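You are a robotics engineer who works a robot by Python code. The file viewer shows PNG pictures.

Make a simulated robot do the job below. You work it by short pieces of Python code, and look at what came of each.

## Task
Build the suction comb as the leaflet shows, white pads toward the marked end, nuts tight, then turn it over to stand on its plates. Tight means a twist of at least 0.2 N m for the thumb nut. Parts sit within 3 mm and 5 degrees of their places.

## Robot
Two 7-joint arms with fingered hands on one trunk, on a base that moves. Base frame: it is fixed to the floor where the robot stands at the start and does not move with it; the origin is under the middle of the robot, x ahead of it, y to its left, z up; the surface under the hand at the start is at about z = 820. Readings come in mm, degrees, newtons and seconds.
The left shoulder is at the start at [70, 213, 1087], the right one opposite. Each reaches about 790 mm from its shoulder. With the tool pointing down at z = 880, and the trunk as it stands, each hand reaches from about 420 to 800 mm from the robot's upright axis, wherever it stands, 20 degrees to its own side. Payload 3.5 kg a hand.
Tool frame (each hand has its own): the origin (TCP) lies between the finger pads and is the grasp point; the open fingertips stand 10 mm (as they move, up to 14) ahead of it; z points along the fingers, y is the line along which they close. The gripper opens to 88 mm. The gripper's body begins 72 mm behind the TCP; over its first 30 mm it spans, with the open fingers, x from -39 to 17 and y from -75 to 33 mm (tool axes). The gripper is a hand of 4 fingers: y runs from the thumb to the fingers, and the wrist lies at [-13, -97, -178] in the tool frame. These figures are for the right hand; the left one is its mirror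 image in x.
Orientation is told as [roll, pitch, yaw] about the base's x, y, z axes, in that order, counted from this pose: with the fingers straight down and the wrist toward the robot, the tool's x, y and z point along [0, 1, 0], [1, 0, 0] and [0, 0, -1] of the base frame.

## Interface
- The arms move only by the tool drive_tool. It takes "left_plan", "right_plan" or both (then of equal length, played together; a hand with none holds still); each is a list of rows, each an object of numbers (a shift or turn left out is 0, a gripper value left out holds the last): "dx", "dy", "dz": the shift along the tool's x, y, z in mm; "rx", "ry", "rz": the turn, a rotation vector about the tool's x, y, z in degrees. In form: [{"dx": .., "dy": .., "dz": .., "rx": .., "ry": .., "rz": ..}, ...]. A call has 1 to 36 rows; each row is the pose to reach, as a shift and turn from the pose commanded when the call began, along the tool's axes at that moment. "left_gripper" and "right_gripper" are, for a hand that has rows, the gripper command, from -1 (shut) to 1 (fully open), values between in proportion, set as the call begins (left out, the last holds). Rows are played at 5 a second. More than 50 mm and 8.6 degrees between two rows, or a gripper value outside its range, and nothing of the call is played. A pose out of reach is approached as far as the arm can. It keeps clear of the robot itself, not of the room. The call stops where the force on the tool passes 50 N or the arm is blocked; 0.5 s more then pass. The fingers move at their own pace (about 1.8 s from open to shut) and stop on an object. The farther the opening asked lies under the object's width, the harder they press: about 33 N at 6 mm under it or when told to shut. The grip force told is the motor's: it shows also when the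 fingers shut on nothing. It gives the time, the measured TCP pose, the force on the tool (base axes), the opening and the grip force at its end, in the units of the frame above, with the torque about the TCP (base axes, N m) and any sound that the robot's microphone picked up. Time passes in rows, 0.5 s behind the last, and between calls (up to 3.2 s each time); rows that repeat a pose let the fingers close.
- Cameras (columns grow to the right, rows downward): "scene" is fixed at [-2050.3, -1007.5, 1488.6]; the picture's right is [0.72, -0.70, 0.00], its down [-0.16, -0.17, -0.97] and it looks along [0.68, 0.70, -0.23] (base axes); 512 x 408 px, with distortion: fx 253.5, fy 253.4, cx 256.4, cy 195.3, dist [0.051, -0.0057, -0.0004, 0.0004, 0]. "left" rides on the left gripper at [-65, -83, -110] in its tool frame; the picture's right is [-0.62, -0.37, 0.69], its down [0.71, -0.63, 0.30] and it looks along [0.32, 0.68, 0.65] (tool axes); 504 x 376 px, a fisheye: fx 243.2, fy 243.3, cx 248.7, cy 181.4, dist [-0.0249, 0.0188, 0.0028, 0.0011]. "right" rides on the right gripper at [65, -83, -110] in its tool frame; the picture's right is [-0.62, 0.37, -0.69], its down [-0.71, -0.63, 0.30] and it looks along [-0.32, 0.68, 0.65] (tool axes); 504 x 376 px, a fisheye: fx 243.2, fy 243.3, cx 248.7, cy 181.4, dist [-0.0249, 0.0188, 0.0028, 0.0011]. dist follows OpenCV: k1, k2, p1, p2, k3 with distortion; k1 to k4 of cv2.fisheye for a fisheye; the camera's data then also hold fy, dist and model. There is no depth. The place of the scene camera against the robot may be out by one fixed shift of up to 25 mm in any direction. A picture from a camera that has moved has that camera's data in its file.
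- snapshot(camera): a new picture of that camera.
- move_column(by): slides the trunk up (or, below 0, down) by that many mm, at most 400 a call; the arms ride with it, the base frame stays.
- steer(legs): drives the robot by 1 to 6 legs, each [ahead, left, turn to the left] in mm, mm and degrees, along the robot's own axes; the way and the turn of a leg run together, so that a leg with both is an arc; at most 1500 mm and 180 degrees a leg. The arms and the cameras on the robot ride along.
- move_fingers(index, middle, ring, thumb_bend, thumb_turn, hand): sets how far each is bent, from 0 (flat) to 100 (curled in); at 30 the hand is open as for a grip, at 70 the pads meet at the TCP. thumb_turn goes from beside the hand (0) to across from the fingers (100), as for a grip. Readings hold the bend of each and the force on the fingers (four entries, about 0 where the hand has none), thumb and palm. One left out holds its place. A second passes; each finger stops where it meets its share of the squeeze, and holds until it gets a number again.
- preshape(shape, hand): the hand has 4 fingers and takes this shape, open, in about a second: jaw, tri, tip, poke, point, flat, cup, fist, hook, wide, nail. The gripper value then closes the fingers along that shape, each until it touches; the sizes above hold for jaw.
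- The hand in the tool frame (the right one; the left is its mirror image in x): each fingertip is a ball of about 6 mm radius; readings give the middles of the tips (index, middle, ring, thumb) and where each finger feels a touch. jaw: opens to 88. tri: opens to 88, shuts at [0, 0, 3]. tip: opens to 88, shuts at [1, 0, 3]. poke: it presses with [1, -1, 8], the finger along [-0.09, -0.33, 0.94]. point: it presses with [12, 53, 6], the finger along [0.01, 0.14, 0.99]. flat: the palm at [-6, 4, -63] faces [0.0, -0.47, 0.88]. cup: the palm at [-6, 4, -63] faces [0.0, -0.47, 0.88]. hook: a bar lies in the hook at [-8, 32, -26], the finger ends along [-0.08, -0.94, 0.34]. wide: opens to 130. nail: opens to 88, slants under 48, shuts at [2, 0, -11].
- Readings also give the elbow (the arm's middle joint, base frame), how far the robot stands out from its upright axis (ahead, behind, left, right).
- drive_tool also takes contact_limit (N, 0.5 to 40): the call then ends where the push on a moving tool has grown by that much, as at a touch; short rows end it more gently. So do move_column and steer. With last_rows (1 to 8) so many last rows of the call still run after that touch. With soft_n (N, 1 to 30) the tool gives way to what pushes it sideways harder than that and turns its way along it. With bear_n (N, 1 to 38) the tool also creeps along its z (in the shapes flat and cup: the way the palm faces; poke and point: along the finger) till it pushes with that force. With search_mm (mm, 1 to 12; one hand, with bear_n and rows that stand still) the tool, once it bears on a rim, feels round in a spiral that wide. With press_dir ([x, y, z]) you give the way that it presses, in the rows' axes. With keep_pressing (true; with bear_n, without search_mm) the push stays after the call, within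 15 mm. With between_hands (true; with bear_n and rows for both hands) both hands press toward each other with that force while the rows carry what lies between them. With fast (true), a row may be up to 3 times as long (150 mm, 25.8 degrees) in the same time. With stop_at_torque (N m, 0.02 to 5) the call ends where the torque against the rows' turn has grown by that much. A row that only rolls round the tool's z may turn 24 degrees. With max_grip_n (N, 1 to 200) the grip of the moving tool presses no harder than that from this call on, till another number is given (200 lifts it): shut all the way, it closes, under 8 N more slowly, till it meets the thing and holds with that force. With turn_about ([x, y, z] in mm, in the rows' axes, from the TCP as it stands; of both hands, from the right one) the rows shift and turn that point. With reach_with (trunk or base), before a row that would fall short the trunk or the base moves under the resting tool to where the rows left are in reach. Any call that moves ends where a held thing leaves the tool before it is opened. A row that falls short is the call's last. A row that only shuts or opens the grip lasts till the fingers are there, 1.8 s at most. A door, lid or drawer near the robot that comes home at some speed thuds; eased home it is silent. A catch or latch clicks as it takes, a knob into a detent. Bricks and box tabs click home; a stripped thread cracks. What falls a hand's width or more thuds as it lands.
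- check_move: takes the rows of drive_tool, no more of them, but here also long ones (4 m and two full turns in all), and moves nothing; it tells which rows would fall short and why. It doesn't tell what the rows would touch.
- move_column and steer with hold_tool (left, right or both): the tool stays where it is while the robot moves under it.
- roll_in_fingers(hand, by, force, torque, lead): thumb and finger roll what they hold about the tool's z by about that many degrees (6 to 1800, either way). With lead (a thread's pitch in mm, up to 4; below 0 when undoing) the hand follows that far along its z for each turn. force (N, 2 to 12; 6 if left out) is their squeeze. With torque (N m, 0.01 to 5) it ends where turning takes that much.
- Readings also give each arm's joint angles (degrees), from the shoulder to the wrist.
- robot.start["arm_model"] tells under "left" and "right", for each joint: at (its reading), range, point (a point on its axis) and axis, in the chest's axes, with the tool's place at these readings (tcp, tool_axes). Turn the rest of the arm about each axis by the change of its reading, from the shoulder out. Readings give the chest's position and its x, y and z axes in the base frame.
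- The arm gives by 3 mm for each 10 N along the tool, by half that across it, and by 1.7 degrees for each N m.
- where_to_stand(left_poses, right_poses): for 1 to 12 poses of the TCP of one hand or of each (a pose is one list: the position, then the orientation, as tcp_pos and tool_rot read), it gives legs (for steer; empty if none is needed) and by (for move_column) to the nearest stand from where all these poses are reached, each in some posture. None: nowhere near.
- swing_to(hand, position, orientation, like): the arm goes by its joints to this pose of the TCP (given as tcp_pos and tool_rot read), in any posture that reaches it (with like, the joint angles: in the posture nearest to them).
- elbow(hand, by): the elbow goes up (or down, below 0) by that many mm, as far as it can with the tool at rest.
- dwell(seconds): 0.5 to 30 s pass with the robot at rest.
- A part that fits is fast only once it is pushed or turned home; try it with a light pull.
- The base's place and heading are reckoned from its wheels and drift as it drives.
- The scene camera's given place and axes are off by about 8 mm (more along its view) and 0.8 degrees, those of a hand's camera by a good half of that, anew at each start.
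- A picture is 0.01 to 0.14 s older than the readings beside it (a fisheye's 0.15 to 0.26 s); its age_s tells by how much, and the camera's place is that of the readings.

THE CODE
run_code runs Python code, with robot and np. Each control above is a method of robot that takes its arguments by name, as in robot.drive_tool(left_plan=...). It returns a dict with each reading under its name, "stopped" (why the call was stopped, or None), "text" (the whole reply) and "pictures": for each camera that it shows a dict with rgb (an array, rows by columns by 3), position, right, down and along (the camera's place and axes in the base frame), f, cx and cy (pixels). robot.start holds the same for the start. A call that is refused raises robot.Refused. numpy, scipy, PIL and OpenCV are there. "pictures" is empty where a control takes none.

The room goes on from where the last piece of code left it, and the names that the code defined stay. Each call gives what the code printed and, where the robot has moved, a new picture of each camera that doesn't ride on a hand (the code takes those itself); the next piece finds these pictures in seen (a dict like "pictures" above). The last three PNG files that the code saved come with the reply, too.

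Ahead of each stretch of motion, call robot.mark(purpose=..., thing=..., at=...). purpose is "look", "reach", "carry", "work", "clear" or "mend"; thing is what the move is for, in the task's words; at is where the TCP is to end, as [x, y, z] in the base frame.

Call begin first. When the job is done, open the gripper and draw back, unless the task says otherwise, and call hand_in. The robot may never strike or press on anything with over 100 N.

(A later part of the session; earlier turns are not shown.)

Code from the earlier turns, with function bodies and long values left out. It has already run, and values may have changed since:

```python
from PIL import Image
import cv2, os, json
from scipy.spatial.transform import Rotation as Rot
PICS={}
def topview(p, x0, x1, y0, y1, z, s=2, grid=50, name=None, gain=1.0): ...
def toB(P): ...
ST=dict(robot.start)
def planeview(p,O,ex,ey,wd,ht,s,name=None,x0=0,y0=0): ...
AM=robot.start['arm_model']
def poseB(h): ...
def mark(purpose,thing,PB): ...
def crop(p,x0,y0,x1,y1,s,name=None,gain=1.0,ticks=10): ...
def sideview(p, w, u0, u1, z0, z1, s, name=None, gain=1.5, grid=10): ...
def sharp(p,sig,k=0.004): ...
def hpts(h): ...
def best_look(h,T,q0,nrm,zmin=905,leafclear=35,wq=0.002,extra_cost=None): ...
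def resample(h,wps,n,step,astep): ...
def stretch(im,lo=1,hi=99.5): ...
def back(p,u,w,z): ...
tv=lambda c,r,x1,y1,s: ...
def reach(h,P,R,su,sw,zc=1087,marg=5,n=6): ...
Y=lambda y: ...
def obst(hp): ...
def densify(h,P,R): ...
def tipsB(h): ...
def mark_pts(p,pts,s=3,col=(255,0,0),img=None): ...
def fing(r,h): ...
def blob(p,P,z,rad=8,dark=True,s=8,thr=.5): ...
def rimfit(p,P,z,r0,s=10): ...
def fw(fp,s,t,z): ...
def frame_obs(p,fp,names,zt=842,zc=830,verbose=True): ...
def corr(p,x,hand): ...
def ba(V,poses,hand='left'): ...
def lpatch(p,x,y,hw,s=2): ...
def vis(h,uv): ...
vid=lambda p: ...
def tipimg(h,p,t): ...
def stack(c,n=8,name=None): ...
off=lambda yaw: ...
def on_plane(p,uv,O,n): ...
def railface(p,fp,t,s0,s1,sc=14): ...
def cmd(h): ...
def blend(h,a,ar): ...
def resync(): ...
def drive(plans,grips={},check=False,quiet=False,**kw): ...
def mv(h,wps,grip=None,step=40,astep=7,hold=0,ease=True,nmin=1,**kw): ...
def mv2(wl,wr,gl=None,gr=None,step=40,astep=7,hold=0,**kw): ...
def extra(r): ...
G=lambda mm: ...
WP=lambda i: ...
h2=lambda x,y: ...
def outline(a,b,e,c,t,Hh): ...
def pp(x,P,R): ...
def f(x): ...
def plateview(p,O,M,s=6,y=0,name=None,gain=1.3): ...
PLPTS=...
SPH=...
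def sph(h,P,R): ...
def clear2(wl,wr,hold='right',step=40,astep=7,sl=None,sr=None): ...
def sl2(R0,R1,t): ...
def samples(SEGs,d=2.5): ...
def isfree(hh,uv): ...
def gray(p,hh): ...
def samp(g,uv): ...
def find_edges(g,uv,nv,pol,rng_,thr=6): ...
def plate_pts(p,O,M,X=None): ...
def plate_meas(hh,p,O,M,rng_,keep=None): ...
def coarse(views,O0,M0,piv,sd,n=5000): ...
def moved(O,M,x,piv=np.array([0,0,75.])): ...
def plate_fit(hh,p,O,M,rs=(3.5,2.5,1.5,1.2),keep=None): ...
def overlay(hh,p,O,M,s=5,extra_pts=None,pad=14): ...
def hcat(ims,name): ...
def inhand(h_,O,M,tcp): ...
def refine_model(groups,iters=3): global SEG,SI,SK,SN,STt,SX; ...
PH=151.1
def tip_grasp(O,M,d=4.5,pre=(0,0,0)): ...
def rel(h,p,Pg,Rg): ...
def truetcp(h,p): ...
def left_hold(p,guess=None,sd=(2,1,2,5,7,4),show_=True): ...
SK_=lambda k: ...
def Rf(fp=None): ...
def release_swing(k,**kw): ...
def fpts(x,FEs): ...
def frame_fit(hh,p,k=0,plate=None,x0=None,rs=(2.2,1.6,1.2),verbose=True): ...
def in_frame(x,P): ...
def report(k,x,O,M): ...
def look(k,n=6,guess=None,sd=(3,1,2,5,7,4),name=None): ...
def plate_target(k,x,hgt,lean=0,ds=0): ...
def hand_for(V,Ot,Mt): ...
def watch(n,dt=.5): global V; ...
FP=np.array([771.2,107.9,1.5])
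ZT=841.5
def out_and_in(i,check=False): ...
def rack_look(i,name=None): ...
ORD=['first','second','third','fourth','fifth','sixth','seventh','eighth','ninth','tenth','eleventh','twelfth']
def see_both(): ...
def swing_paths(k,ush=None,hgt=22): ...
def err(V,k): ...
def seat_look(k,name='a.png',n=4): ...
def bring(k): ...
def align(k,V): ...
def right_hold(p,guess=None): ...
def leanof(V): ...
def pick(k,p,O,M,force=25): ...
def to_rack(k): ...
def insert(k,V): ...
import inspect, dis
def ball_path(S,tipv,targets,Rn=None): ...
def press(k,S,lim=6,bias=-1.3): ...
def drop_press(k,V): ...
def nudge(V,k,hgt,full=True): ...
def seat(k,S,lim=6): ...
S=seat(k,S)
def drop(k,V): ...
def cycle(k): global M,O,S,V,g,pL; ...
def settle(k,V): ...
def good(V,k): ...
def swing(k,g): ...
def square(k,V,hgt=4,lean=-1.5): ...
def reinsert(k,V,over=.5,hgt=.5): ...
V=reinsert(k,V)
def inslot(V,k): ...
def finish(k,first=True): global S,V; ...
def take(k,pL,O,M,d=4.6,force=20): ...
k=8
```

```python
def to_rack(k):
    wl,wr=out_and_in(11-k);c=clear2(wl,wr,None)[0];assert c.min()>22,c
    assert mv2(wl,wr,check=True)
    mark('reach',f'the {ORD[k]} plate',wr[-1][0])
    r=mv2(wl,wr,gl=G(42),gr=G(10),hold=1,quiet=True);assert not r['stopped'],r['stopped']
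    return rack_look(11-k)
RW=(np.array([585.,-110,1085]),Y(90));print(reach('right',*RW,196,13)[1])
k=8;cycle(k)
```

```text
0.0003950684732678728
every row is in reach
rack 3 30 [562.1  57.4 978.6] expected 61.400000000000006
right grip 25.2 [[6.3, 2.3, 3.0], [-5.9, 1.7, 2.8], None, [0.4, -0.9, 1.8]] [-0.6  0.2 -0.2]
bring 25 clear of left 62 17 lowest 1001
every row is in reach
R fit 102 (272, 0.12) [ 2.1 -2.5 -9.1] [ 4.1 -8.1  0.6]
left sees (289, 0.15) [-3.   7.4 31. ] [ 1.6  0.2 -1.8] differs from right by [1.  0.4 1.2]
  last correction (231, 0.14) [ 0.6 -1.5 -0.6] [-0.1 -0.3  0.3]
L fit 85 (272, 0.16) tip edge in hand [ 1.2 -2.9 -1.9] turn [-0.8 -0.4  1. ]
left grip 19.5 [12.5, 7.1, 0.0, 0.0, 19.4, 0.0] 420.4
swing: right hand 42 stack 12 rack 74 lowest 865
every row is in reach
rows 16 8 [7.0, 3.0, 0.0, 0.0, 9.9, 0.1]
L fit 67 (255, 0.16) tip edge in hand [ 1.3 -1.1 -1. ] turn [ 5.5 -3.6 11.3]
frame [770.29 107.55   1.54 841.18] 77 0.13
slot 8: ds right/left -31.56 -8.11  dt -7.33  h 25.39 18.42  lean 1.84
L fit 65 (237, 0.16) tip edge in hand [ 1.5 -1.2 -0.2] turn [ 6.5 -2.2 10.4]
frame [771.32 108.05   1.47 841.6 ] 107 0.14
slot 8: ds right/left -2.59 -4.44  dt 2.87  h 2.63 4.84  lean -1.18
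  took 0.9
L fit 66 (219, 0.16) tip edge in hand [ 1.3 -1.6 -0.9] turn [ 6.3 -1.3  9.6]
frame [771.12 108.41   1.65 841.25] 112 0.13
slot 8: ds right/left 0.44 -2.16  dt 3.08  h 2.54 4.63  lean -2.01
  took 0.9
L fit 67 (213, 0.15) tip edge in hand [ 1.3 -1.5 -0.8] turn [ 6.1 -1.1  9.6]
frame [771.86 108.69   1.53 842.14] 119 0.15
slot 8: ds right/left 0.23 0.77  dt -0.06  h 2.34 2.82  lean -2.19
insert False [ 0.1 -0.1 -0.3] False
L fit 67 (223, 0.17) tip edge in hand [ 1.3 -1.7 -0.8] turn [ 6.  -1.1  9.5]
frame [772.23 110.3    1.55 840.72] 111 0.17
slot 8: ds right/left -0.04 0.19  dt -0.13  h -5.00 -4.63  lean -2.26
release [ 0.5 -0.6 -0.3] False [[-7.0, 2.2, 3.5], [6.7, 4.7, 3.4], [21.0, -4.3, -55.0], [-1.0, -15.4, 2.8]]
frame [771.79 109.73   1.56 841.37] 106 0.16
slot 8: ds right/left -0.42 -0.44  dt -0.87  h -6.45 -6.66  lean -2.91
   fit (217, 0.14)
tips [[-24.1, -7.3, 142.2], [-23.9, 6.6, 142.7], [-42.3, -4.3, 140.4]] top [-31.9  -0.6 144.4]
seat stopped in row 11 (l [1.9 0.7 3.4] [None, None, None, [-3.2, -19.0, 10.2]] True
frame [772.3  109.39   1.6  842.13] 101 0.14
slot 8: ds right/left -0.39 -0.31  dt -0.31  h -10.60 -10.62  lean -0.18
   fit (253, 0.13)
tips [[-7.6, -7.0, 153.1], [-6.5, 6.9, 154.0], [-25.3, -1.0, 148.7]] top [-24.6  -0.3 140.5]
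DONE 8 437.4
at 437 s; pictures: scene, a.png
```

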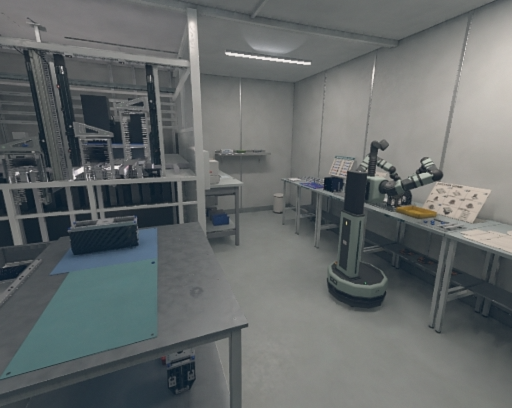

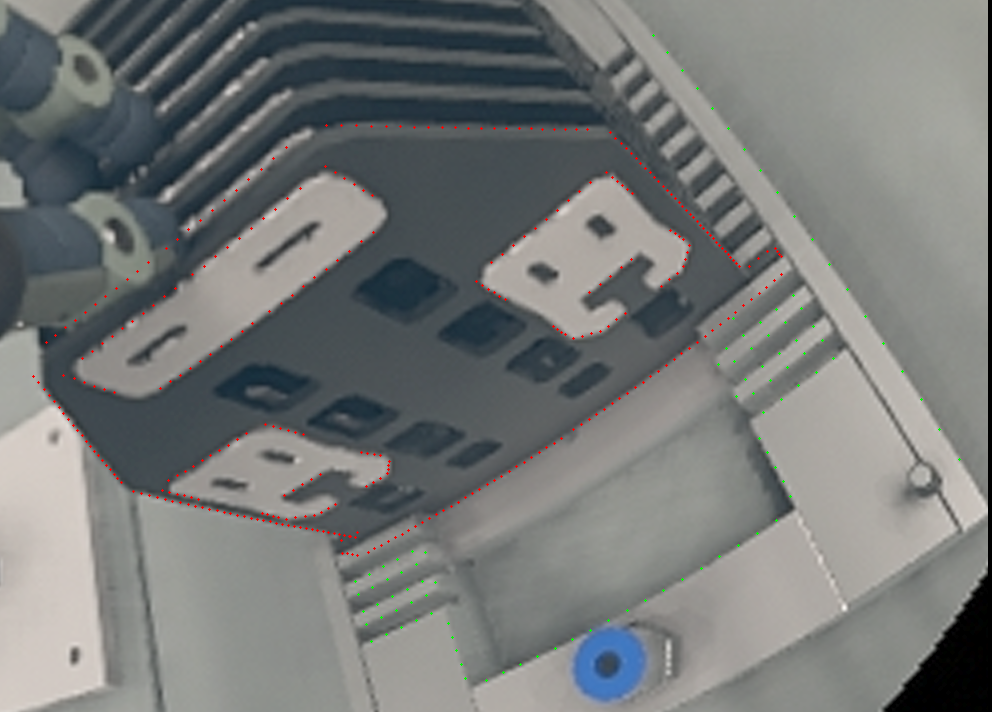

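```python
k=9;cycle(k)
```

```text
every row is in reach
rack 2 30 [561.2  37.2 978.5] expected 39.400000000000006
right grip 25.0 [[7.6, 2.2, 2.5], [-8.1, 2.1, 2.3], None, [0.2, -0.6, 2.6]] [0.2 0.7 0.2]
bring 25 clear of left 63 17 lowest 1001
every row is in reach
R fit 85 (278, 0.11) [ 1.   2.5 -9.2] [ 6.4 -6.5 -1.6]
left sees (308, 0.2) [-7.  -1.  30.7] [-1.3  1.7  0.7] differs from right by [-0.3 -3.4 -1.1]
  last correction (242, 0.14) [ 0.6  0.3 -1.9] [ 0.4 -0.1  0.3]
L fit 88 (284, 0.15) tip edge in hand [-1.9 -1.2 -0.9] turn [-0.5  0.9 -0.7]
left grip 20.7 [7.4, 11.2, 0.1, 0.0, 18.5, 0.0] 455.3
swing: right hand 40 stack 11 rack 68 lowest 864
every row is in reach
rows 16 8 [4.0, 6.6, 0.0, 0.1, 10.6, 0.1]
L fit 72 (254, 0.15) tip edge in hand [-2.3 -0.6 -0.7] turn [ 3.2  1.  -4.9]
frame [771.28 108.56   1.51 841.02] 76 0.11
slot 9: ds right/left -7.85 -17.70  dt -2.49  h 21.85 22.73  lean -0.87
L fit 74 (241, 0.13) tip edge in hand [-1.6 -0.8 -0.5] turn [ 3.8  2.4 -5.9]
frame [770.1  107.56   1.61 841.39] 87 0.2
slot 9: ds right/left -0.79 -3.74  dt 6.68  h 3.01 6.57  lean -1.31
  took 1.3
L fit 72 (253, 0.14) tip edge in hand [-2.3 -1.  -0.6] turn [ 3.6  1.3 -5.6]
frame [770.9  108.89   1.63 842.53] 87 0.17
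slot 9: ds right/left -0.10 0.88  dt -2.83  h 4.07 2.06  lean -2.33
  took 0.9
L fit 72 (259, 0.18) tip edge in hand [-2.3 -0.9 -0.6] turn [ 3.7  0.9 -5.5]
frame [772.08 107.83   1.68 841.46] 89 0.17
slot 9: ds right/left -1.19 -0.94  dt -2.81  h 3.18 1.87  lean -1.97
  took 0.9
L fit 74 (257, 0.17) tip edge in hand [-2.3 -1.1 -0.6] turn [ 3.7  0.9 -5.5]
frame [771.79 106.95   1.52 842.27] 89 0.14
slot 9: ds right/left 0.03 0.17  dt -0.52  h 2.74 2.45  lean -2.14
insert False [-0.7  0.3  0. ] False
L fit 75 (257, 0.16) tip edge in hand [-2.3 -1.  -0.6] turn [ 3.6  0.7 -5.5]
frame [772.35 108.09   1.62 841.49] 85 0.14
slot 9: ds right/left -0.04 0.04  dt 0.03  h -4.59 -4.23  lean -2.41
release [-0.4  0.4  2. ] False [[-7.0, 6.7, 2.6], [4.6, 2.6, 4.9], [20.8, -4.4, -54.8], [-0.7, -15.9, 3.3]]
frame [771.78 107.06   1.57 841.06] 78 0.14
slot 9: ds right/left -0.45 -0.29  dt -0.21  h -8.05 -6.94  lean -2.52
   fit (243, 0.12)
tips [[-31.3, -6.2, 144.0], [-34.0, 5.7, 141.2], [-53.0, 2.3, 140.9]] top [-40.4  -1.6 143.5]
seat stopped in row 11 (l [-2.1  1.2  5.6] [None, None, None, [0.6, -16.7, 9.3]] True
frame [771.73 107.61   1.57 842.24] 77 0.14
slot 9: ds right/left -0.66 -0.44  dt -0.45  h -10.23 -10.40  lean -0.19
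   fit (264, 0.13)
tips [[-15.9, -6.5, 153.6], [-18.4, 5.3, 150.2], [-36.8, 1.3, 146.2]] top [-34.4  -0.2 140.8]
DONE 9 472.9
at 473 s; pictures: scene, a.png
```

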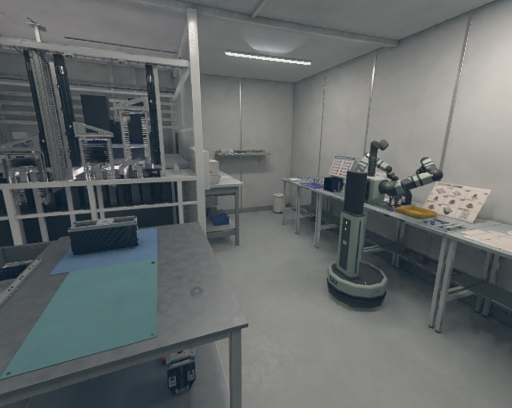

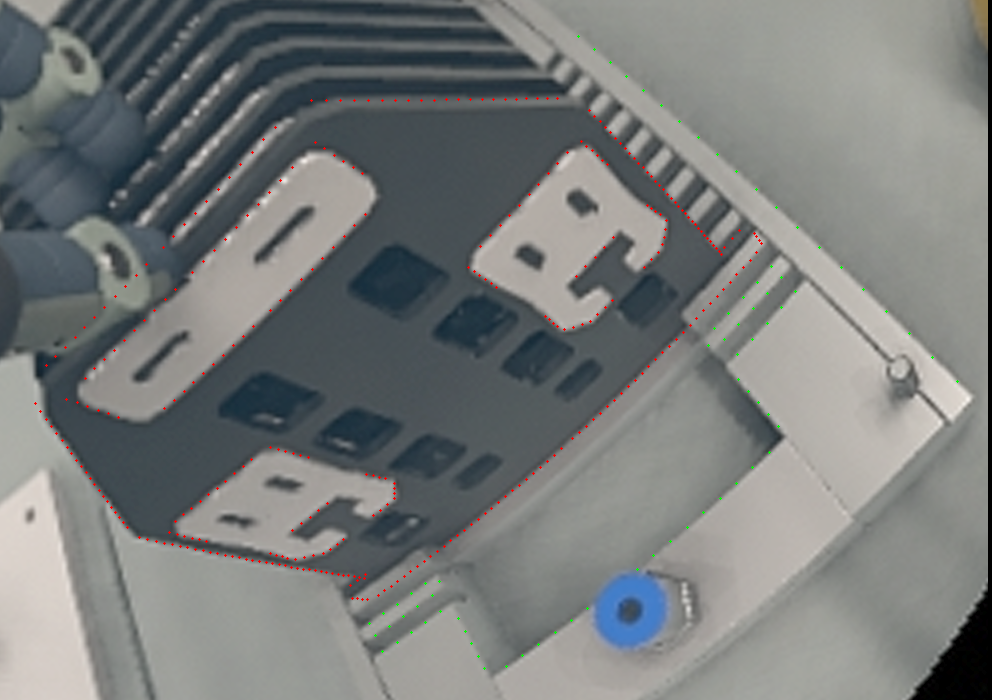

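```python
k=10;cycle(k)
```

```text
every row is in reach
rack 1 31 [562.6  14.5 977.7] expected 17.400000000000006
right grip 24.6 [[8.1, 1.7, 2.7], [-7.8, 1.3, 2.6], None, [-0.5, -2.3, 0.8]] [ 0.1  0.9 -0.5]
bring 25 clear of left 66 17 lowest 1001
every row is in reach
R fit 104 (278, 0.13) [ 0.8 -0.6 -6.8] [ 9.8 -6.   1.4]
left sees (306, 0.21) [-7.1 -8.9 31.1] [-4.5  2.4 -1.8] differs from right by [-0.7 -2.6  2.2]
  last correction (241, 0.17) [-0.6 -0.2 -2.2] [ 0.2 -0.2  0.1]
L fit 92 (273, 0.13) tip edge in hand [ 1.6 -2.  -1.7] turn [-0.8 -0.3 -1.8]
left grip 19.8 [6.3, 11.8, 0.0, 0.1, 17.9, 0.1] 490.9
swing: right hand 43 stack 5 rack 58 lowest 865
every row is in reach
rows 16 8 [2.7, 5.7, 0.0, 0.0, 8.4, 0.0]
L fit 77 (237, 0.13) tip edge in hand [ 2.4 -1.1 -0.7] turn [ 5.3  0.9 -5.8]
frame [769.98 107.86   1.59 841.76] 53 0.12
slot 10: ds right/left -7.99 -20.06  dt 3.50  h 21.72 23.55  lean 1.08
L fit 76 (265, 0.13) tip edge in hand [ 2.3 -1.6 -1.5] turn [ 6.1 -0.4 -6.1]
frame [771.08 108.48   1.56 840.8 ] 59 0.15
slot 10: ds right/left -3.46 -4.58  dt -3.90  h 6.35 3.48  lean -0.93
  took 0.9
L fit 77 (261, 0.16) tip edge in hand [ 2.4 -1.5 -1.5] turn [ 6.6 -0.6 -6.1]
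frame [771.09 108.48   1.6  841.36] 63 0.17
slot 10: ds right/left -1.52 -1.38  dt -0.41  h 3.49 3.03  lean -1.48
insert True [-1.4  0.2  1.5] False
L fit 71 (253, 0.13) tip edge in hand [ 2.2 -1.9 -1.5] turn [ 6.  -0.3 -6.3]
frame [770.93 107.55   1.52 841.26] 57 0.18
slot 10: ds right/left -0.13 -0.43  dt -0.60  h -5.03 -5.01  lean -2.03
release [-1.7  0.1  1.7] False [[-7.0, 3.5, 1.6], [9.0, 1.2, 3.2], [22.5, -5.1, -54.8], [0.8, -14.2, 1.7]]
frame [771.05 107.31   1.41 838.73] 54 0.12
slot 10: ds right/left -0.42 -0.43  dt -0.58  h -6.88 -6.70  lean -2.60
   fit (246, 0.14)
tips [[-42.4, -10.2, 143.4], [-42.7, 6.0, 141.9], [-59.0, -0.5, 141.0]] top [-50.2  -0.8 144.2]
seat stopped in row 11 (l [-3.1  1.4  2.7] [None, None, None, [1.7, -15.8, 8.7]] True
frame [770.49 107.72   1.51 840.29] 54 0.12
slot 10: ds right/left -0.57 -0.44  dt -0.48  h -10.08 -10.35  lean -0.17
   fit (260, 0.13)
tips [[-28.4, -8.7, 152.5], [-29.1, 6.8, 150.8], [-47.3, -0.3, 145.9]] top [-43.8  -0.1 140.9]
DONE 10 507.1
at 507 s; pictures: scene, a.png
```

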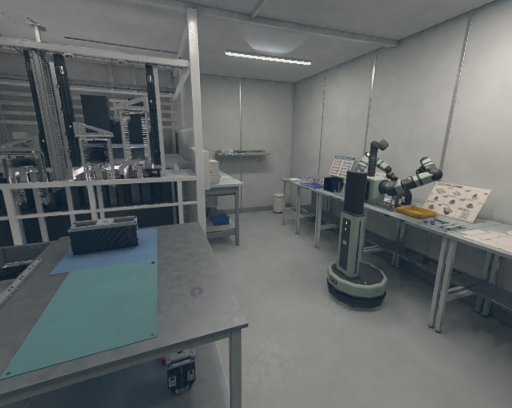

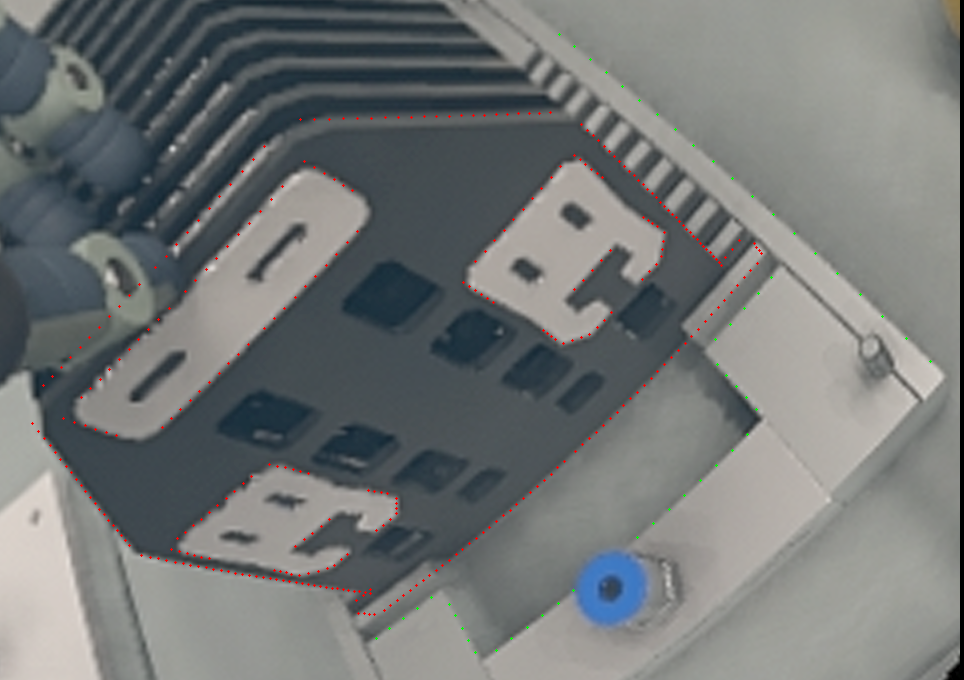

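```python
gh=V['g'];k=11
pick(k,*to_rack(k));pL,O,M=bring(k);g=take(k,pL,O,M)
pl=release_swing(k)
edge=np.vstack([PLPTS,np.c_[np.linspace(-71,71,30),np.zeros(30),np.zeros(30)]])
for gg in(g,gh):
    out=[]
    for a in pl['left']:
        q=in_frame(np.r_[FP,ZT],edge@(a[1]@gg[1]).T+a[0]+a[1]@gg[0]);d=1e9
        for c,r_,top in(((-92.2,0),10,28),((-90,73),3,22),((-90,-73),3,22)):
            d=min(d,np.hypot(np.maximum(np.hypot(q[:,0]-c[0],q[:,1]-c[1])-r_,0),np.maximum(q[:,2]-top,0)).min())
        out.append(round(d))
    print(out)
```

```text
every row is in reach
rack 0 33 [564.1  -6.9 978.1] expected -4.599999999999994
right grip 25.1 [[6.6, 1.2, 2.8], [-7.6, 1.1, 3.1], None, [0.1, -1.9, 2.2]] [-0.2  0.4 -0.2]
bring 25 clear of left 68 17 lowest 1001
every row is in reach
R fit 98 (274, 0.14) [ 1.7 -3.  -6.2] [ 7.3 -4.9 -0.1]
left sees (312, 0.18) [-10.4  -2.9  30.4] [-1.9  3.1 -0.4] differs from right by [ 2.3 -2.  -0.4]
  last correction (252, 0.16) [ 0.4 -0.5  1.1] [-0.   0.3 -0.1]
L fit 92 (278, 0.16) tip edge in hand [ 1.7 -0.  -2.3] turn [-0.  -0.6 -2. ]
left grip 19.5 [9.6, 7.7, 0.0, 0.0, 17.3, 0.1] 524.8
[208, 208, 208, 205, 191, 176, 161, 147, 136, 121, 106, 94, 81, 66, 54, 45, 39, 35, 27, 24, 27, 30, 30]
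[207, 207, 207, 204, 190, 175, 161, 148, 138, 123, 108, 96, 82, 67, 54, 45, 40, 33, 22, 10, 9, 9, 9]
at 525 s; pictures: scene
```

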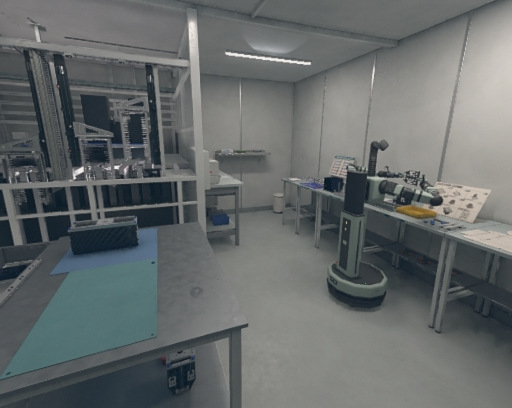

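```python
V=swing(k,g);V=square(k,V,4.5,-2.1);V=settle(k,V);finish(k)
```

```text
swing: right hand 40 stack 5 rack 49 lowest 865
every row is in reach
rows 15 9 [4.9, 3.7, 0.0, 0.1, 8.6, 0.0]
L fit 72 (230, 0.13) tip edge in hand [ 0.2  0.6 -1.8] turn [4.3 0.8 0. ]
frame [771.04 108.77   1.54 841.61] 44 0.08
slot 11: ds right/left -10.11 -10.11  dt 2.01  h 23.66 25.34  lean 0.46
L fit 72 (222, 0.16) tip edge in hand [ 0.2  0.4 -1.9] turn [5.  0.8 0.4]
frame [772.35 106.74   1.59 841.47] 48 0.08
slot 11: ds right/left -2.06 -1.33  dt 0.70  h 4.53 4.63  lean -1.49
  took 0.9
L fit 74 (240, 0.22) tip edge in hand [-0.1 -0.8 -3.2] turn [4.5 0.7 0.8]
frame [770.39 108.09   1.49 842.17] 44 0.11
slot 11: ds right/left -1.08 -0.57  dt -0.86  h 4.56 4.38  lean -2.41
insert True [-1.3 -0.4  1.2] False
L fit 74 (230, 0.16) tip edge in hand [ 0.2 -0.2 -2.1] turn [4.5 0.8 0.4]
frame [770.91 108.42   1.45 842.1 ] 45 0.12
slot 11: ds right/left 0.08 -0.33  dt -0.32  h -5.02 -5.22  lean -2.39
release [-1.5 -0.1  0.2] False [[-7.2, 5.2, 3.4], [7.6, 4.3, 2.9], [21.0, -3.3, -54.9], [0.4, -15.5, 2.7]]
frame [770.93 108.25   1.6  841.  ] 44 0.12
slot 11: ds right/left -0.61 -0.48  dt -0.52  h -5.93 -5.76  lean -3.00
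   fit (225, 0.17)
tips [[-52.3, -7.3, 141.4], [-53.4, 7.5, 141.6], [-73.0, 0.0, 139.5]] top [-60.9  -0.7 145. ]
seat stopped in row 11 (l [-1.1  0.6  3.2] [None, None, None, [1.4, -16.5, 9.8]] True
frame [771.93 108.87   1.54 842.63] 43 0.07
slot 11: ds right/left -0.45 -0.32  dt -0.51  h -9.98 -10.04  lean 0.73
   fit (263, 0.14)
tips [[-34.5, -7.9, 152.4], [-34.9, 5.8, 153.0], [-53.5, -1.0, 147.3]] top [-50.9  -0.4 141.1]
DONE 11 540.8
at 541 s; pictures: scene, a.png
```

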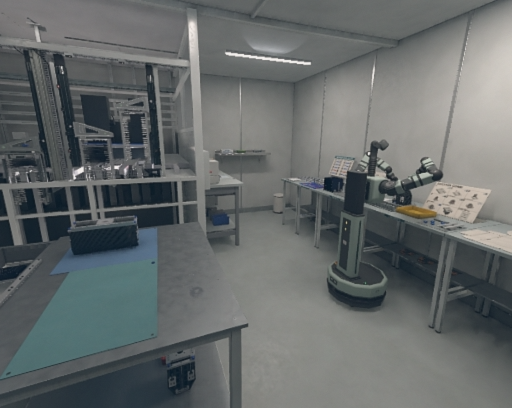

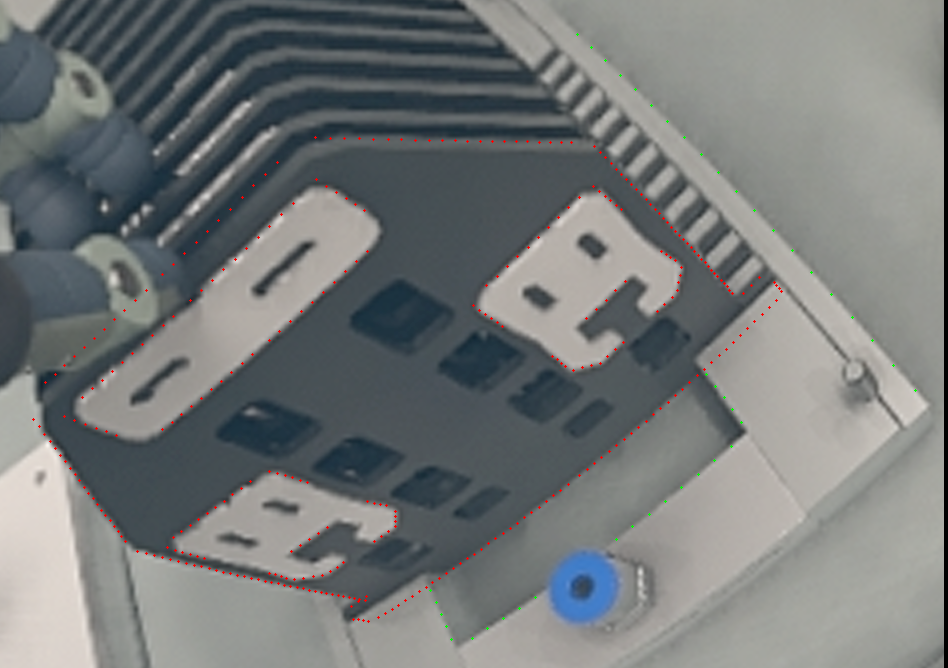

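```python
import os
print(list(PICS.keys()));print(sorted(f for f in os.listdir('.') if f.endswith('.png')))
pr=stack('right',8,'r_rw');pl_=stack('left',8,'l_last')
Image.fromarray(np.hstack([cv2.resize(np.clip(p['rgb'],0,255).astype(np.uint8),None,fx=2,fy=2,interpolation=cv2.INTER_CUBIC) for p in(pl_,pr)])).save('a.png')
for n,p in PICS.items(): print(n,np.round(p['position']),np.round(p['along'],2))
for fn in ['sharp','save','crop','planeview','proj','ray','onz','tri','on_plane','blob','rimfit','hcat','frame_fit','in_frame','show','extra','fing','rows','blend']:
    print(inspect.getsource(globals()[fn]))
print(SPH)
```

```text
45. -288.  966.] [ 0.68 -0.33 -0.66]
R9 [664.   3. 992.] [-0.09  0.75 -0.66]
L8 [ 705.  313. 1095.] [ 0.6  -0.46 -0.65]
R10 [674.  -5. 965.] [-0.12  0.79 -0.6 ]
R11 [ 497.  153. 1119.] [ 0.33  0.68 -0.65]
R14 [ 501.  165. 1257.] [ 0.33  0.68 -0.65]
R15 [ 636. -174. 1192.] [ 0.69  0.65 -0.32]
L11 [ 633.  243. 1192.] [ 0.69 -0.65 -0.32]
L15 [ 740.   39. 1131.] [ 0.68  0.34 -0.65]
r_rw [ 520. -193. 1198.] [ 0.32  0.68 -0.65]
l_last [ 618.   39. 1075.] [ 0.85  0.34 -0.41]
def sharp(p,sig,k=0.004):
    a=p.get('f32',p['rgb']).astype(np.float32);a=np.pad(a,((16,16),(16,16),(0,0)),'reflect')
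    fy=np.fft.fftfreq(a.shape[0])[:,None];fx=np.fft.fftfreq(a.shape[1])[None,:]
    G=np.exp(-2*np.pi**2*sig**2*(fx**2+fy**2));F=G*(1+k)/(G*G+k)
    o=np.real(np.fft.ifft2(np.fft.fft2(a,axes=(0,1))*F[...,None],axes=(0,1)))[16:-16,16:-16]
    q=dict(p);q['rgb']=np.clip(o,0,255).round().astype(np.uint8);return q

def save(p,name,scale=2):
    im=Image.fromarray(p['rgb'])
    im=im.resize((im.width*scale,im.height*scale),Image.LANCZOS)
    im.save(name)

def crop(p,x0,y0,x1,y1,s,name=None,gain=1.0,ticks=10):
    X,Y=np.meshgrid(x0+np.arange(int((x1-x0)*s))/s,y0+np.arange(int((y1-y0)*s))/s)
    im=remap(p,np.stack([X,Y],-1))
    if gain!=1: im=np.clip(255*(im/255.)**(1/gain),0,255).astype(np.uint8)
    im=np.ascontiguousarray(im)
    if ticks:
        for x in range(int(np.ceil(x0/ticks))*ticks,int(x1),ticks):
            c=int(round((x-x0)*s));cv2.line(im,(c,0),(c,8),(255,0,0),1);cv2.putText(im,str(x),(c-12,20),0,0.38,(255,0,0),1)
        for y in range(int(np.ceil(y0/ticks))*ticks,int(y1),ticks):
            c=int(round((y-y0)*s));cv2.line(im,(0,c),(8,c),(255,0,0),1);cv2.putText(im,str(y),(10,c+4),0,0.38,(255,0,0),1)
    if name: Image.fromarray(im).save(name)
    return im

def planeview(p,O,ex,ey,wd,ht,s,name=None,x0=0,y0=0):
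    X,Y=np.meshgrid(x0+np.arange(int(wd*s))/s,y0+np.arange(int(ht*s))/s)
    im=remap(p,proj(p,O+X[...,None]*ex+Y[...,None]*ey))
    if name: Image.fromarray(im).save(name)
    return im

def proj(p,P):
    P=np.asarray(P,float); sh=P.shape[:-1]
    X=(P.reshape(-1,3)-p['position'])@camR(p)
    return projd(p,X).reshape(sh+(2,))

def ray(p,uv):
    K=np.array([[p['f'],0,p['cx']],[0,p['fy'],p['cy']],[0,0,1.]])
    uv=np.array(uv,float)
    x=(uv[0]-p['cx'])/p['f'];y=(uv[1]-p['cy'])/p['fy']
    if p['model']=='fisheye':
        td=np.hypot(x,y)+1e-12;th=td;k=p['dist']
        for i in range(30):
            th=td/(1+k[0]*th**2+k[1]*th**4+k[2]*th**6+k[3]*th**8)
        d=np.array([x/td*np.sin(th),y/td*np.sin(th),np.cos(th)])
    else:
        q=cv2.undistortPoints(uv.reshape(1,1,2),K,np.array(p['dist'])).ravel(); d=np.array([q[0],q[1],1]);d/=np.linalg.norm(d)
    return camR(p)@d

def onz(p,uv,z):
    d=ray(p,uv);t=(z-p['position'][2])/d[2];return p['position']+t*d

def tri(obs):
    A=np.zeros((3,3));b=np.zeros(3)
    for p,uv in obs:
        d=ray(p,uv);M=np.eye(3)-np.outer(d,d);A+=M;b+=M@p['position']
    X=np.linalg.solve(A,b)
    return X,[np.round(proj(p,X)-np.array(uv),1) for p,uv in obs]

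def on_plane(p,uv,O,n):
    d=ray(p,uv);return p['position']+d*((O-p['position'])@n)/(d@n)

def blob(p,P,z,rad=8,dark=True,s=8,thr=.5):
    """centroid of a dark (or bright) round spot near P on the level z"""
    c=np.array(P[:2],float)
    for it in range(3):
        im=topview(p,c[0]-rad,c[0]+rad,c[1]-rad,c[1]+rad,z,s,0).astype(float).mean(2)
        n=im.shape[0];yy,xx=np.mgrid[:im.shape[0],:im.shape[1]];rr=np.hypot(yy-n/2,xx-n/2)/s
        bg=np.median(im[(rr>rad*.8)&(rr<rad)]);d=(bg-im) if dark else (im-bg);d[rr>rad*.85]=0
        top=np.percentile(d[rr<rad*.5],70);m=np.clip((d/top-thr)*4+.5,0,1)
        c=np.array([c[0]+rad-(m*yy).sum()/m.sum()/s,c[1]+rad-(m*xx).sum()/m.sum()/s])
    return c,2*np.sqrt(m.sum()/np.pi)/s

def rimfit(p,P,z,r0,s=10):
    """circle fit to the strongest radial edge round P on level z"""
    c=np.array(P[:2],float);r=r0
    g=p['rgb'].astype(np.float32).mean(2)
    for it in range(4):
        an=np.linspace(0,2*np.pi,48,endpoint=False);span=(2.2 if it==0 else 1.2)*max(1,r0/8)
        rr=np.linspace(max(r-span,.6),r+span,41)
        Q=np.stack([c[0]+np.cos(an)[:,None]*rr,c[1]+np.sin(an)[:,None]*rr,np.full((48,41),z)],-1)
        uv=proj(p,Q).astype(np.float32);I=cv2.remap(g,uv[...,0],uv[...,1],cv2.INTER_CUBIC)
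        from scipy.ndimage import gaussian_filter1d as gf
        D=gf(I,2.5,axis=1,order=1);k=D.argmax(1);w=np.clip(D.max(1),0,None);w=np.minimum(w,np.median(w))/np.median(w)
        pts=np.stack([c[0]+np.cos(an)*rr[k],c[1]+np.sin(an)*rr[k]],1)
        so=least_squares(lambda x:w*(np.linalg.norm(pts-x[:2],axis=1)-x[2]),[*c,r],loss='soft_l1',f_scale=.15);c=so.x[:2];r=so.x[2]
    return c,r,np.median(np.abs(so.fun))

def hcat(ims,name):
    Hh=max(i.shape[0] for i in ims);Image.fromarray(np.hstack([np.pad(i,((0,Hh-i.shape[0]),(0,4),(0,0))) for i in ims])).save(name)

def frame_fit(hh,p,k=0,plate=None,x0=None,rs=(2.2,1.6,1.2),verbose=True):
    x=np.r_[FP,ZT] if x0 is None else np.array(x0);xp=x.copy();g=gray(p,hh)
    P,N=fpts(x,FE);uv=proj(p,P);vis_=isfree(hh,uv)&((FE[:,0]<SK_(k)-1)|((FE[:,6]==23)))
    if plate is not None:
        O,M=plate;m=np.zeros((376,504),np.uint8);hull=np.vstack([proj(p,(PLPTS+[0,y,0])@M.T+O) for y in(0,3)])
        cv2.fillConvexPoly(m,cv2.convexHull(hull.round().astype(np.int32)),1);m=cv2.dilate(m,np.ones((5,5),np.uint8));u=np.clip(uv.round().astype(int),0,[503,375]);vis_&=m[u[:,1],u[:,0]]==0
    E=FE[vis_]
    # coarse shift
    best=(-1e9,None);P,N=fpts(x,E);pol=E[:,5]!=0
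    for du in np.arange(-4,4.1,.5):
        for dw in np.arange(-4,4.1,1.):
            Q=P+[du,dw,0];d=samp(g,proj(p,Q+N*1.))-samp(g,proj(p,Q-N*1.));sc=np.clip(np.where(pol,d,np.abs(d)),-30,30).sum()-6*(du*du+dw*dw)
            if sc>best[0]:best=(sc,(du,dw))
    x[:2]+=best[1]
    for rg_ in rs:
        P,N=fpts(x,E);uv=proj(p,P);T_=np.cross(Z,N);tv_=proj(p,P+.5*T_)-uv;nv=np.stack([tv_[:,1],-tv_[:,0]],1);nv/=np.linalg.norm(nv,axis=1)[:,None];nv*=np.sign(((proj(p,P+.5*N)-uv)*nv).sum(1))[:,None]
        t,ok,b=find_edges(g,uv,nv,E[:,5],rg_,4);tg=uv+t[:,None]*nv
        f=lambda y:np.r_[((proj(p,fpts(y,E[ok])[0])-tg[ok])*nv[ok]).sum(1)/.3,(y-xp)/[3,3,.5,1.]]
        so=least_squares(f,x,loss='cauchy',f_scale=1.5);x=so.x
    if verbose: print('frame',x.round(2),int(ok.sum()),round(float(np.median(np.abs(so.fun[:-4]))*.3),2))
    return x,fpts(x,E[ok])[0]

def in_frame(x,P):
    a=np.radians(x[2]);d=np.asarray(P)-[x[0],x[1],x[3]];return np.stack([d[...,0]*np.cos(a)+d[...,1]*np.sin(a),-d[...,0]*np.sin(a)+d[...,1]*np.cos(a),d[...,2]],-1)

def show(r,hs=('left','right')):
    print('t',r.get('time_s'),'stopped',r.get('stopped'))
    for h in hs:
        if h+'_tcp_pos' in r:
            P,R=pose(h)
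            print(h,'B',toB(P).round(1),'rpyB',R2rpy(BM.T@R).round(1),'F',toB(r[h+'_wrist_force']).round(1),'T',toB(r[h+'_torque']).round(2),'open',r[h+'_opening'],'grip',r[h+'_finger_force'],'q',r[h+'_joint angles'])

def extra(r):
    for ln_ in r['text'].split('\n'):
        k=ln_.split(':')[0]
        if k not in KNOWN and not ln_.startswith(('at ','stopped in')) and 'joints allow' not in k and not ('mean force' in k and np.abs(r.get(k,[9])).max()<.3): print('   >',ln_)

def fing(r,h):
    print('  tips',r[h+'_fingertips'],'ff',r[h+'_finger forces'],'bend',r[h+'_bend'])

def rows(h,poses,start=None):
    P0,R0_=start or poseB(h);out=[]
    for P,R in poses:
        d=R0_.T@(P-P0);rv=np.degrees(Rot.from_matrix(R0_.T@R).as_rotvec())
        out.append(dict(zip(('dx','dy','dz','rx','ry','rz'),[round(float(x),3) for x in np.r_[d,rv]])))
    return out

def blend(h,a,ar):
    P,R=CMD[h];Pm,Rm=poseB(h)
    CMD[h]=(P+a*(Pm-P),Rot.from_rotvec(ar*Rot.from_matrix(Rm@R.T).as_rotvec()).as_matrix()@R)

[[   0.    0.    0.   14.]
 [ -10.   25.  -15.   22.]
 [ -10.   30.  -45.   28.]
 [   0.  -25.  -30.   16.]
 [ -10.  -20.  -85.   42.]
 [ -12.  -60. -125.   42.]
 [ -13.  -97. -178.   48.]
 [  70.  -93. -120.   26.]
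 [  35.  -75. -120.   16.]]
at 541 s; pictures: none, as the robot has not moved
```

```python
print(list(PICS.keys()));print(sorted(f for f in os.listdir('.') if f.endswith('.png')));print(os.getcwd())
for n,p in list(PICS.items())[:22]: print(n,np.round(p['position']),np.round(p['along'],2))
Image.fromarray(np.hstack([cv2.resize(np.clip(p['rgb'],0,255).astype(np.uint8),None,fx=2,fy=2,interpolation=cv2.INTER_CUBIC) for p in(pl_,pr)])).save('a.png')
```

```text
['L0', 'R0', 'S0', 'L1', 'R1', 'R2', 'L2', 'R3', 'S1', 'L3', 'R4', 'L5', 'R6', 'L6', 'L7', 'R7', 'R8', 'R9', 'L8', 'R10', 'R11', 'R14', 'R15', 'L11', 'L15', 'r_rw', 'l_last']
['a.png', 'b.png', 'c.png', 'left.png', 'right.png', 'scene.png']
/workdir/runs/start0
L0 [ 426. -110. 1272.] [ 0.68  0.33 -0.66]
R0 [ 265. -378. 1194.] [ 0.68 -0.32 -0.65]
S0 [-2050. -1008.  1489.] [ 0.68  0.7  -0.23]
L1 [ 574. -142. 1271.] [ 0.68  0.32 -0.65]
R1 [ 411. -410. 1194.] [ 0.68 -0.33 -0.66]
R2 [ 786. -350. 1039.] [0.9  0.09 0.43]
L2 [ 776.   36. 1063.] [ 0.35  0.72 -0.6 ]
R3 [ 691. -354.  940.] [0.97 0.04 0.23]
S1 [-1515. -1710.  1489.] [ 0.36  0.9  -0.23]
L3 [ 819.   25. 1020.] [ 0.65  0.38 -0.66]
R4 [ 658. -187.  947.] [0.79 0.57 0.23]
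L5 [689.  57. 992.] [ 0.66  0.37 -0.65]
R6 [ 543. -297. 1036.] [ 0.68 -0.33 -0.65]
L6 [689.  40. 941.] [ 0.69  0.33 -0.65]
L7 [ 707.  308. 1096.] [ 0.6  -0.46 -0.66]
R7 [ 544. -288.  993.] [ 0.68 -0.32 -0.66]
R8 [ 545. -288.  966.] [ 0.68 -0.33 -0.66]
R9 [664.   3. 992.] [-0.09  0.75 -0.66]
L8 [ 705.  313. 1095.] [ 0.6  -0.46 -0.65]
R10 [674.  -5. 965.] [-0.12  0.79 -0.6 ]
R11 [ 497.  153. 1119.] [ 0.33  0.68 -0.65]
R14 [ 501.  165. 1257.] [ 0.33  0.68 -0.65]
at 541 s; pictures: none, as the robot has not moved
```

```python
O_=np.array([978,-62,1080.]);ey=np.array([823-978,0,819-1080.]);Lh=np.linalg.norm(ey);ey/=Lh;ex=np.array([0,-1,0.])
planeview(sharp(PICS['R3'],.8),O_,ex,ey,430,Lh,3.4,'b.png')
topview(sharp(PICS['R1'],.8),420,700,-570,-310,825,4,50,'c.png')
Image.fromarray(np.hstack([cv2.resize(np.clip(p['rgb'],0,255).astype(np.uint8),None,fx=1.6,fy=1.6,interpolation=cv2.INTER_CUBIC) for p in(pl_,pr)])).save('a.png')
```

```text
at 541 s; pictures: b.png, c.png, a.png
```

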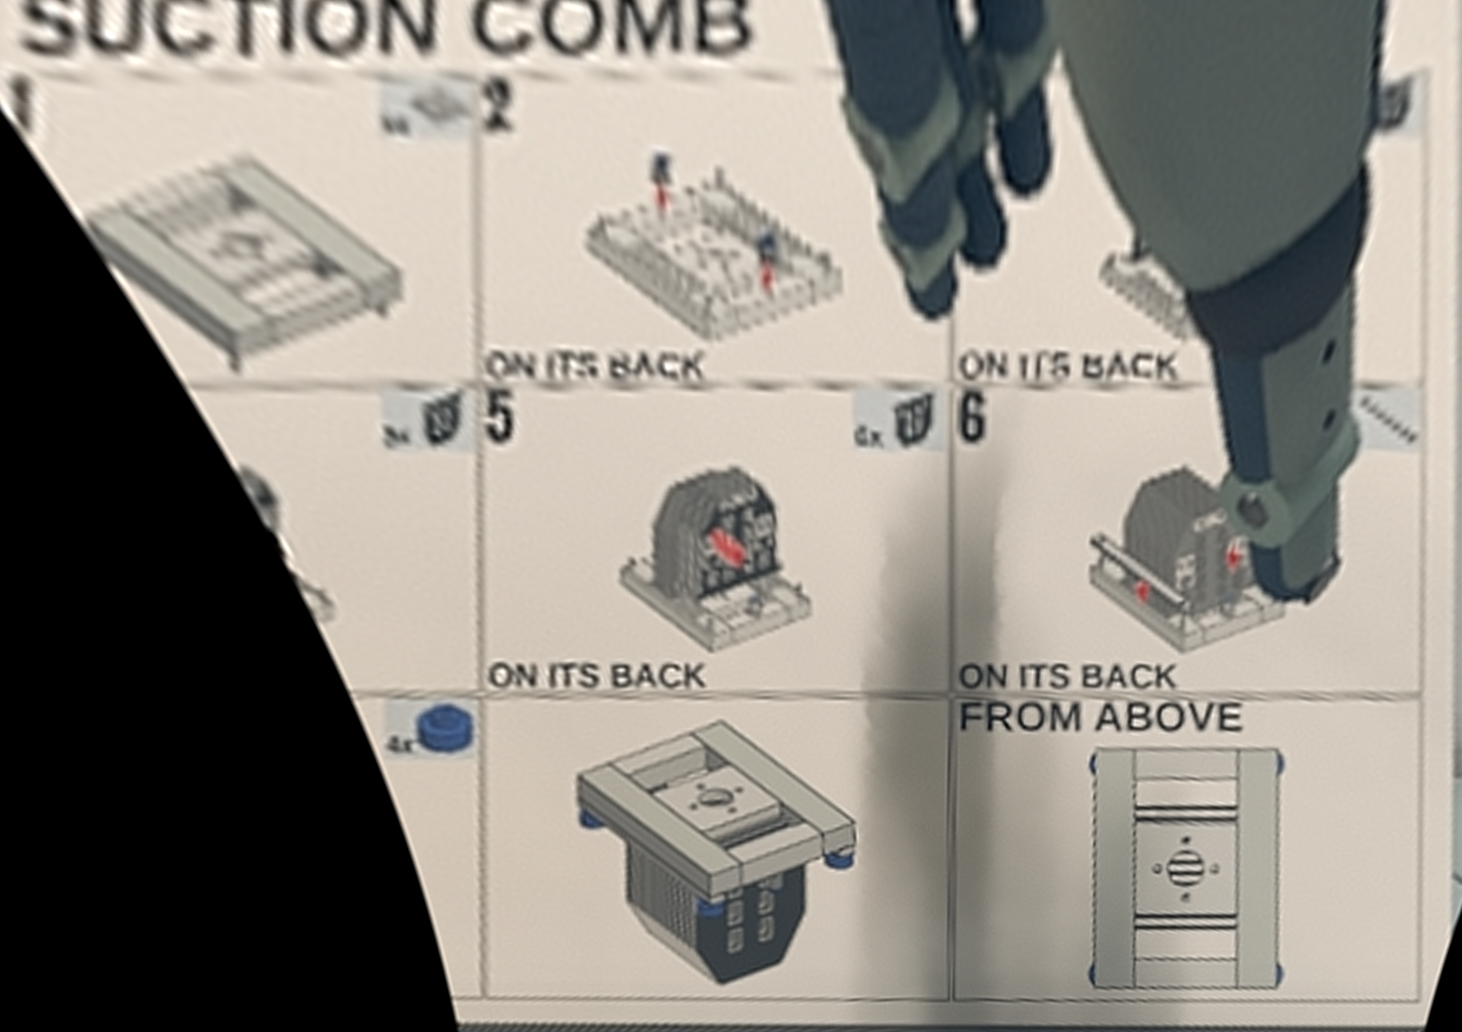

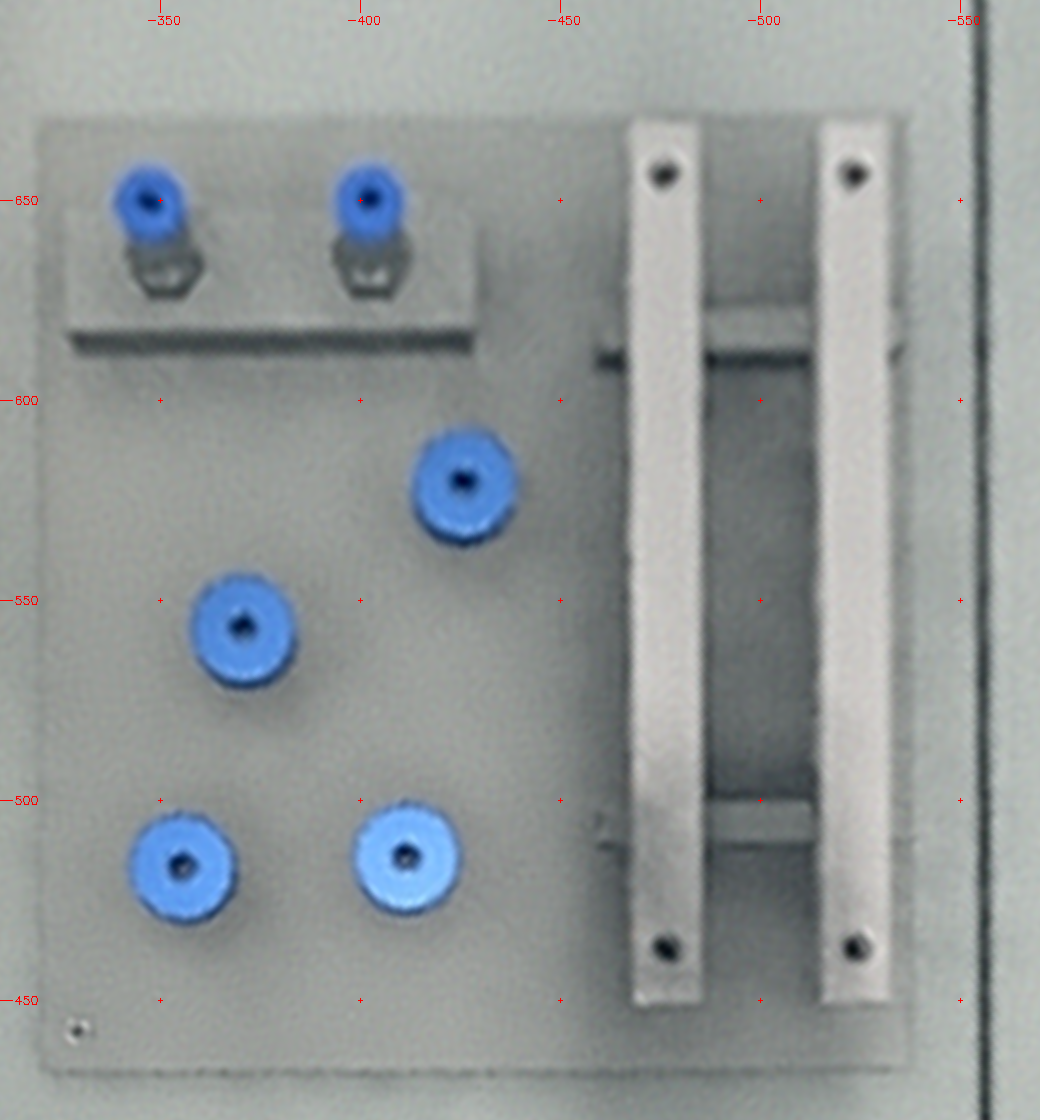

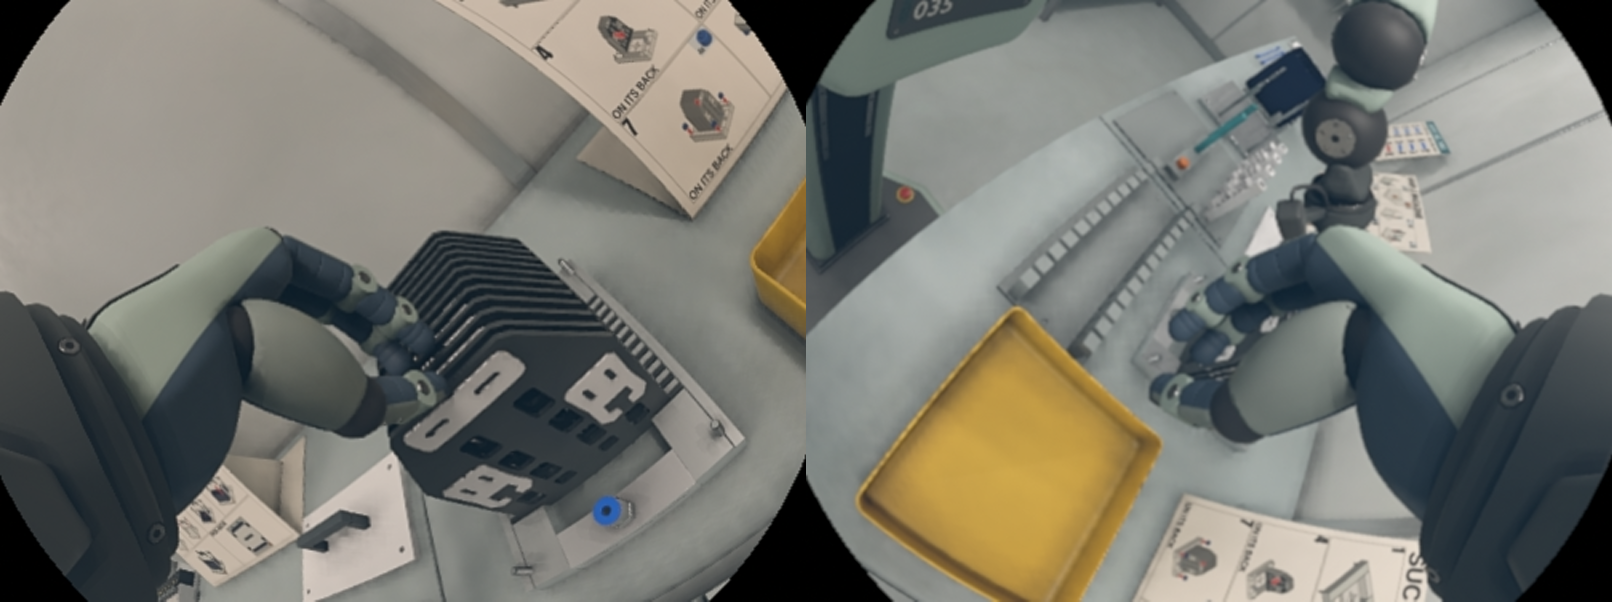

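```python
print(AM['right']['range'],AM['left']['range'])
F=lambda s,t,z:fw(FP,s,t,z)
T={'R bar pick':('right',[632,-476,840],Y(90)),'R bar2 pick':('right',[632,-523,840],Y(90)),'R bar2 near':('right',[480,-523,840],Y(90)),
 'L bar pick':('left',[632,-476,840],Y(-90)),
 'R bar place':('right',F(82,-73,848),Y(91.5)),'L bar place':('left',F(82,73,848),Y(-88.5)),
 'R nut far':('right',F(90,-73,858),Y(65)),'L nut far':('left',F(90,73,858),Y(-62)),
 'R nut near':('right',F(-90,-73,858),Y(-40)),'L nut near':('left',F(-90,73,858),Y(43)),
 'R nutpick':('right',[483,-355,832],Y(0)),'R nutpick2':('right',[575,-426,832],Y(0)),'L nutpick':('left',[483,-355,832],Y(-70)),'L nutpick2':('left',[540,-370,832],Y(-70))}
stands=[(196,13,1088),(250,-25,1088),(270,-40,1088),(270,-100,1088),(270,-160,1088),(250,-25,1150),(250,-25,1020),(200,-300,1088)]
print(' '*12,stands)
for n,(h,P,R) in T.items():
    print(f'{n:12s}',[round(reach(h,np.array(P,float),R,*s)[1]) for s in stands])
```

```text
[[-66.0, 170.0], [-23.0, 147.0], [-147.0, 147.0], [2.0, 144.0], [-84.0, 84.0], [-115.0, 115.0], [-172.0, 172.0]] [[-66.0, 170.0], [-23.0, 147.0], [-147.0, 147.0], [2.0, 144.0], [-84.0, 84.0], [-115.0, 115.0], [-172.0, 172.0]]
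             [(196, 13, 1088), (250, -25, 1088), (270, -40, 1088), (270, -100, 1088), (270, -160, 1088), (250, -25, 1150), (250, -25, 1020), (200, -300, 1088)]
R bar pick   [0, 0, 0, 0, 0, 0, 0, 0]
R bar2 pick  [0, 0, 0, 0, 0, 0, 0, 0]
R bar2 near  [0, 0, 0, 0, 0, 0, 0, 0]
L bar pick   [193, 153, 138, 89, 40, 154, 152, 0]
R bar place  [28, 0, 0, 4, 37, 1, 0, 162]
L bar place  [9, 0, 0, 0, 0, 0, 0, 90]
R nut far    [0, 0, 0, 0, 21, 0, 0, 147]
L nut far    [0, 0, 0, 0, 0, 0, 0, 61]
R nut near   [5, 31, 42, 80, 119, 37, 23, 211]
L nut near   [0, 0, 0, 0, 0, 0, 0, 0]
R nutpick    [29, 76, 93, 132, 161, 47, 90, 48]
R nutpick2   [0, 0, 8, 45, 73, 0, 0, 18]
L nutpick    [87, 70, 66, 26, 0, 51, 76, 0]
L nutpick2   [94, 69, 61, 19, 0, 60, 73, 0]
at 541 s; pictures: none, as the robot has not moved
```

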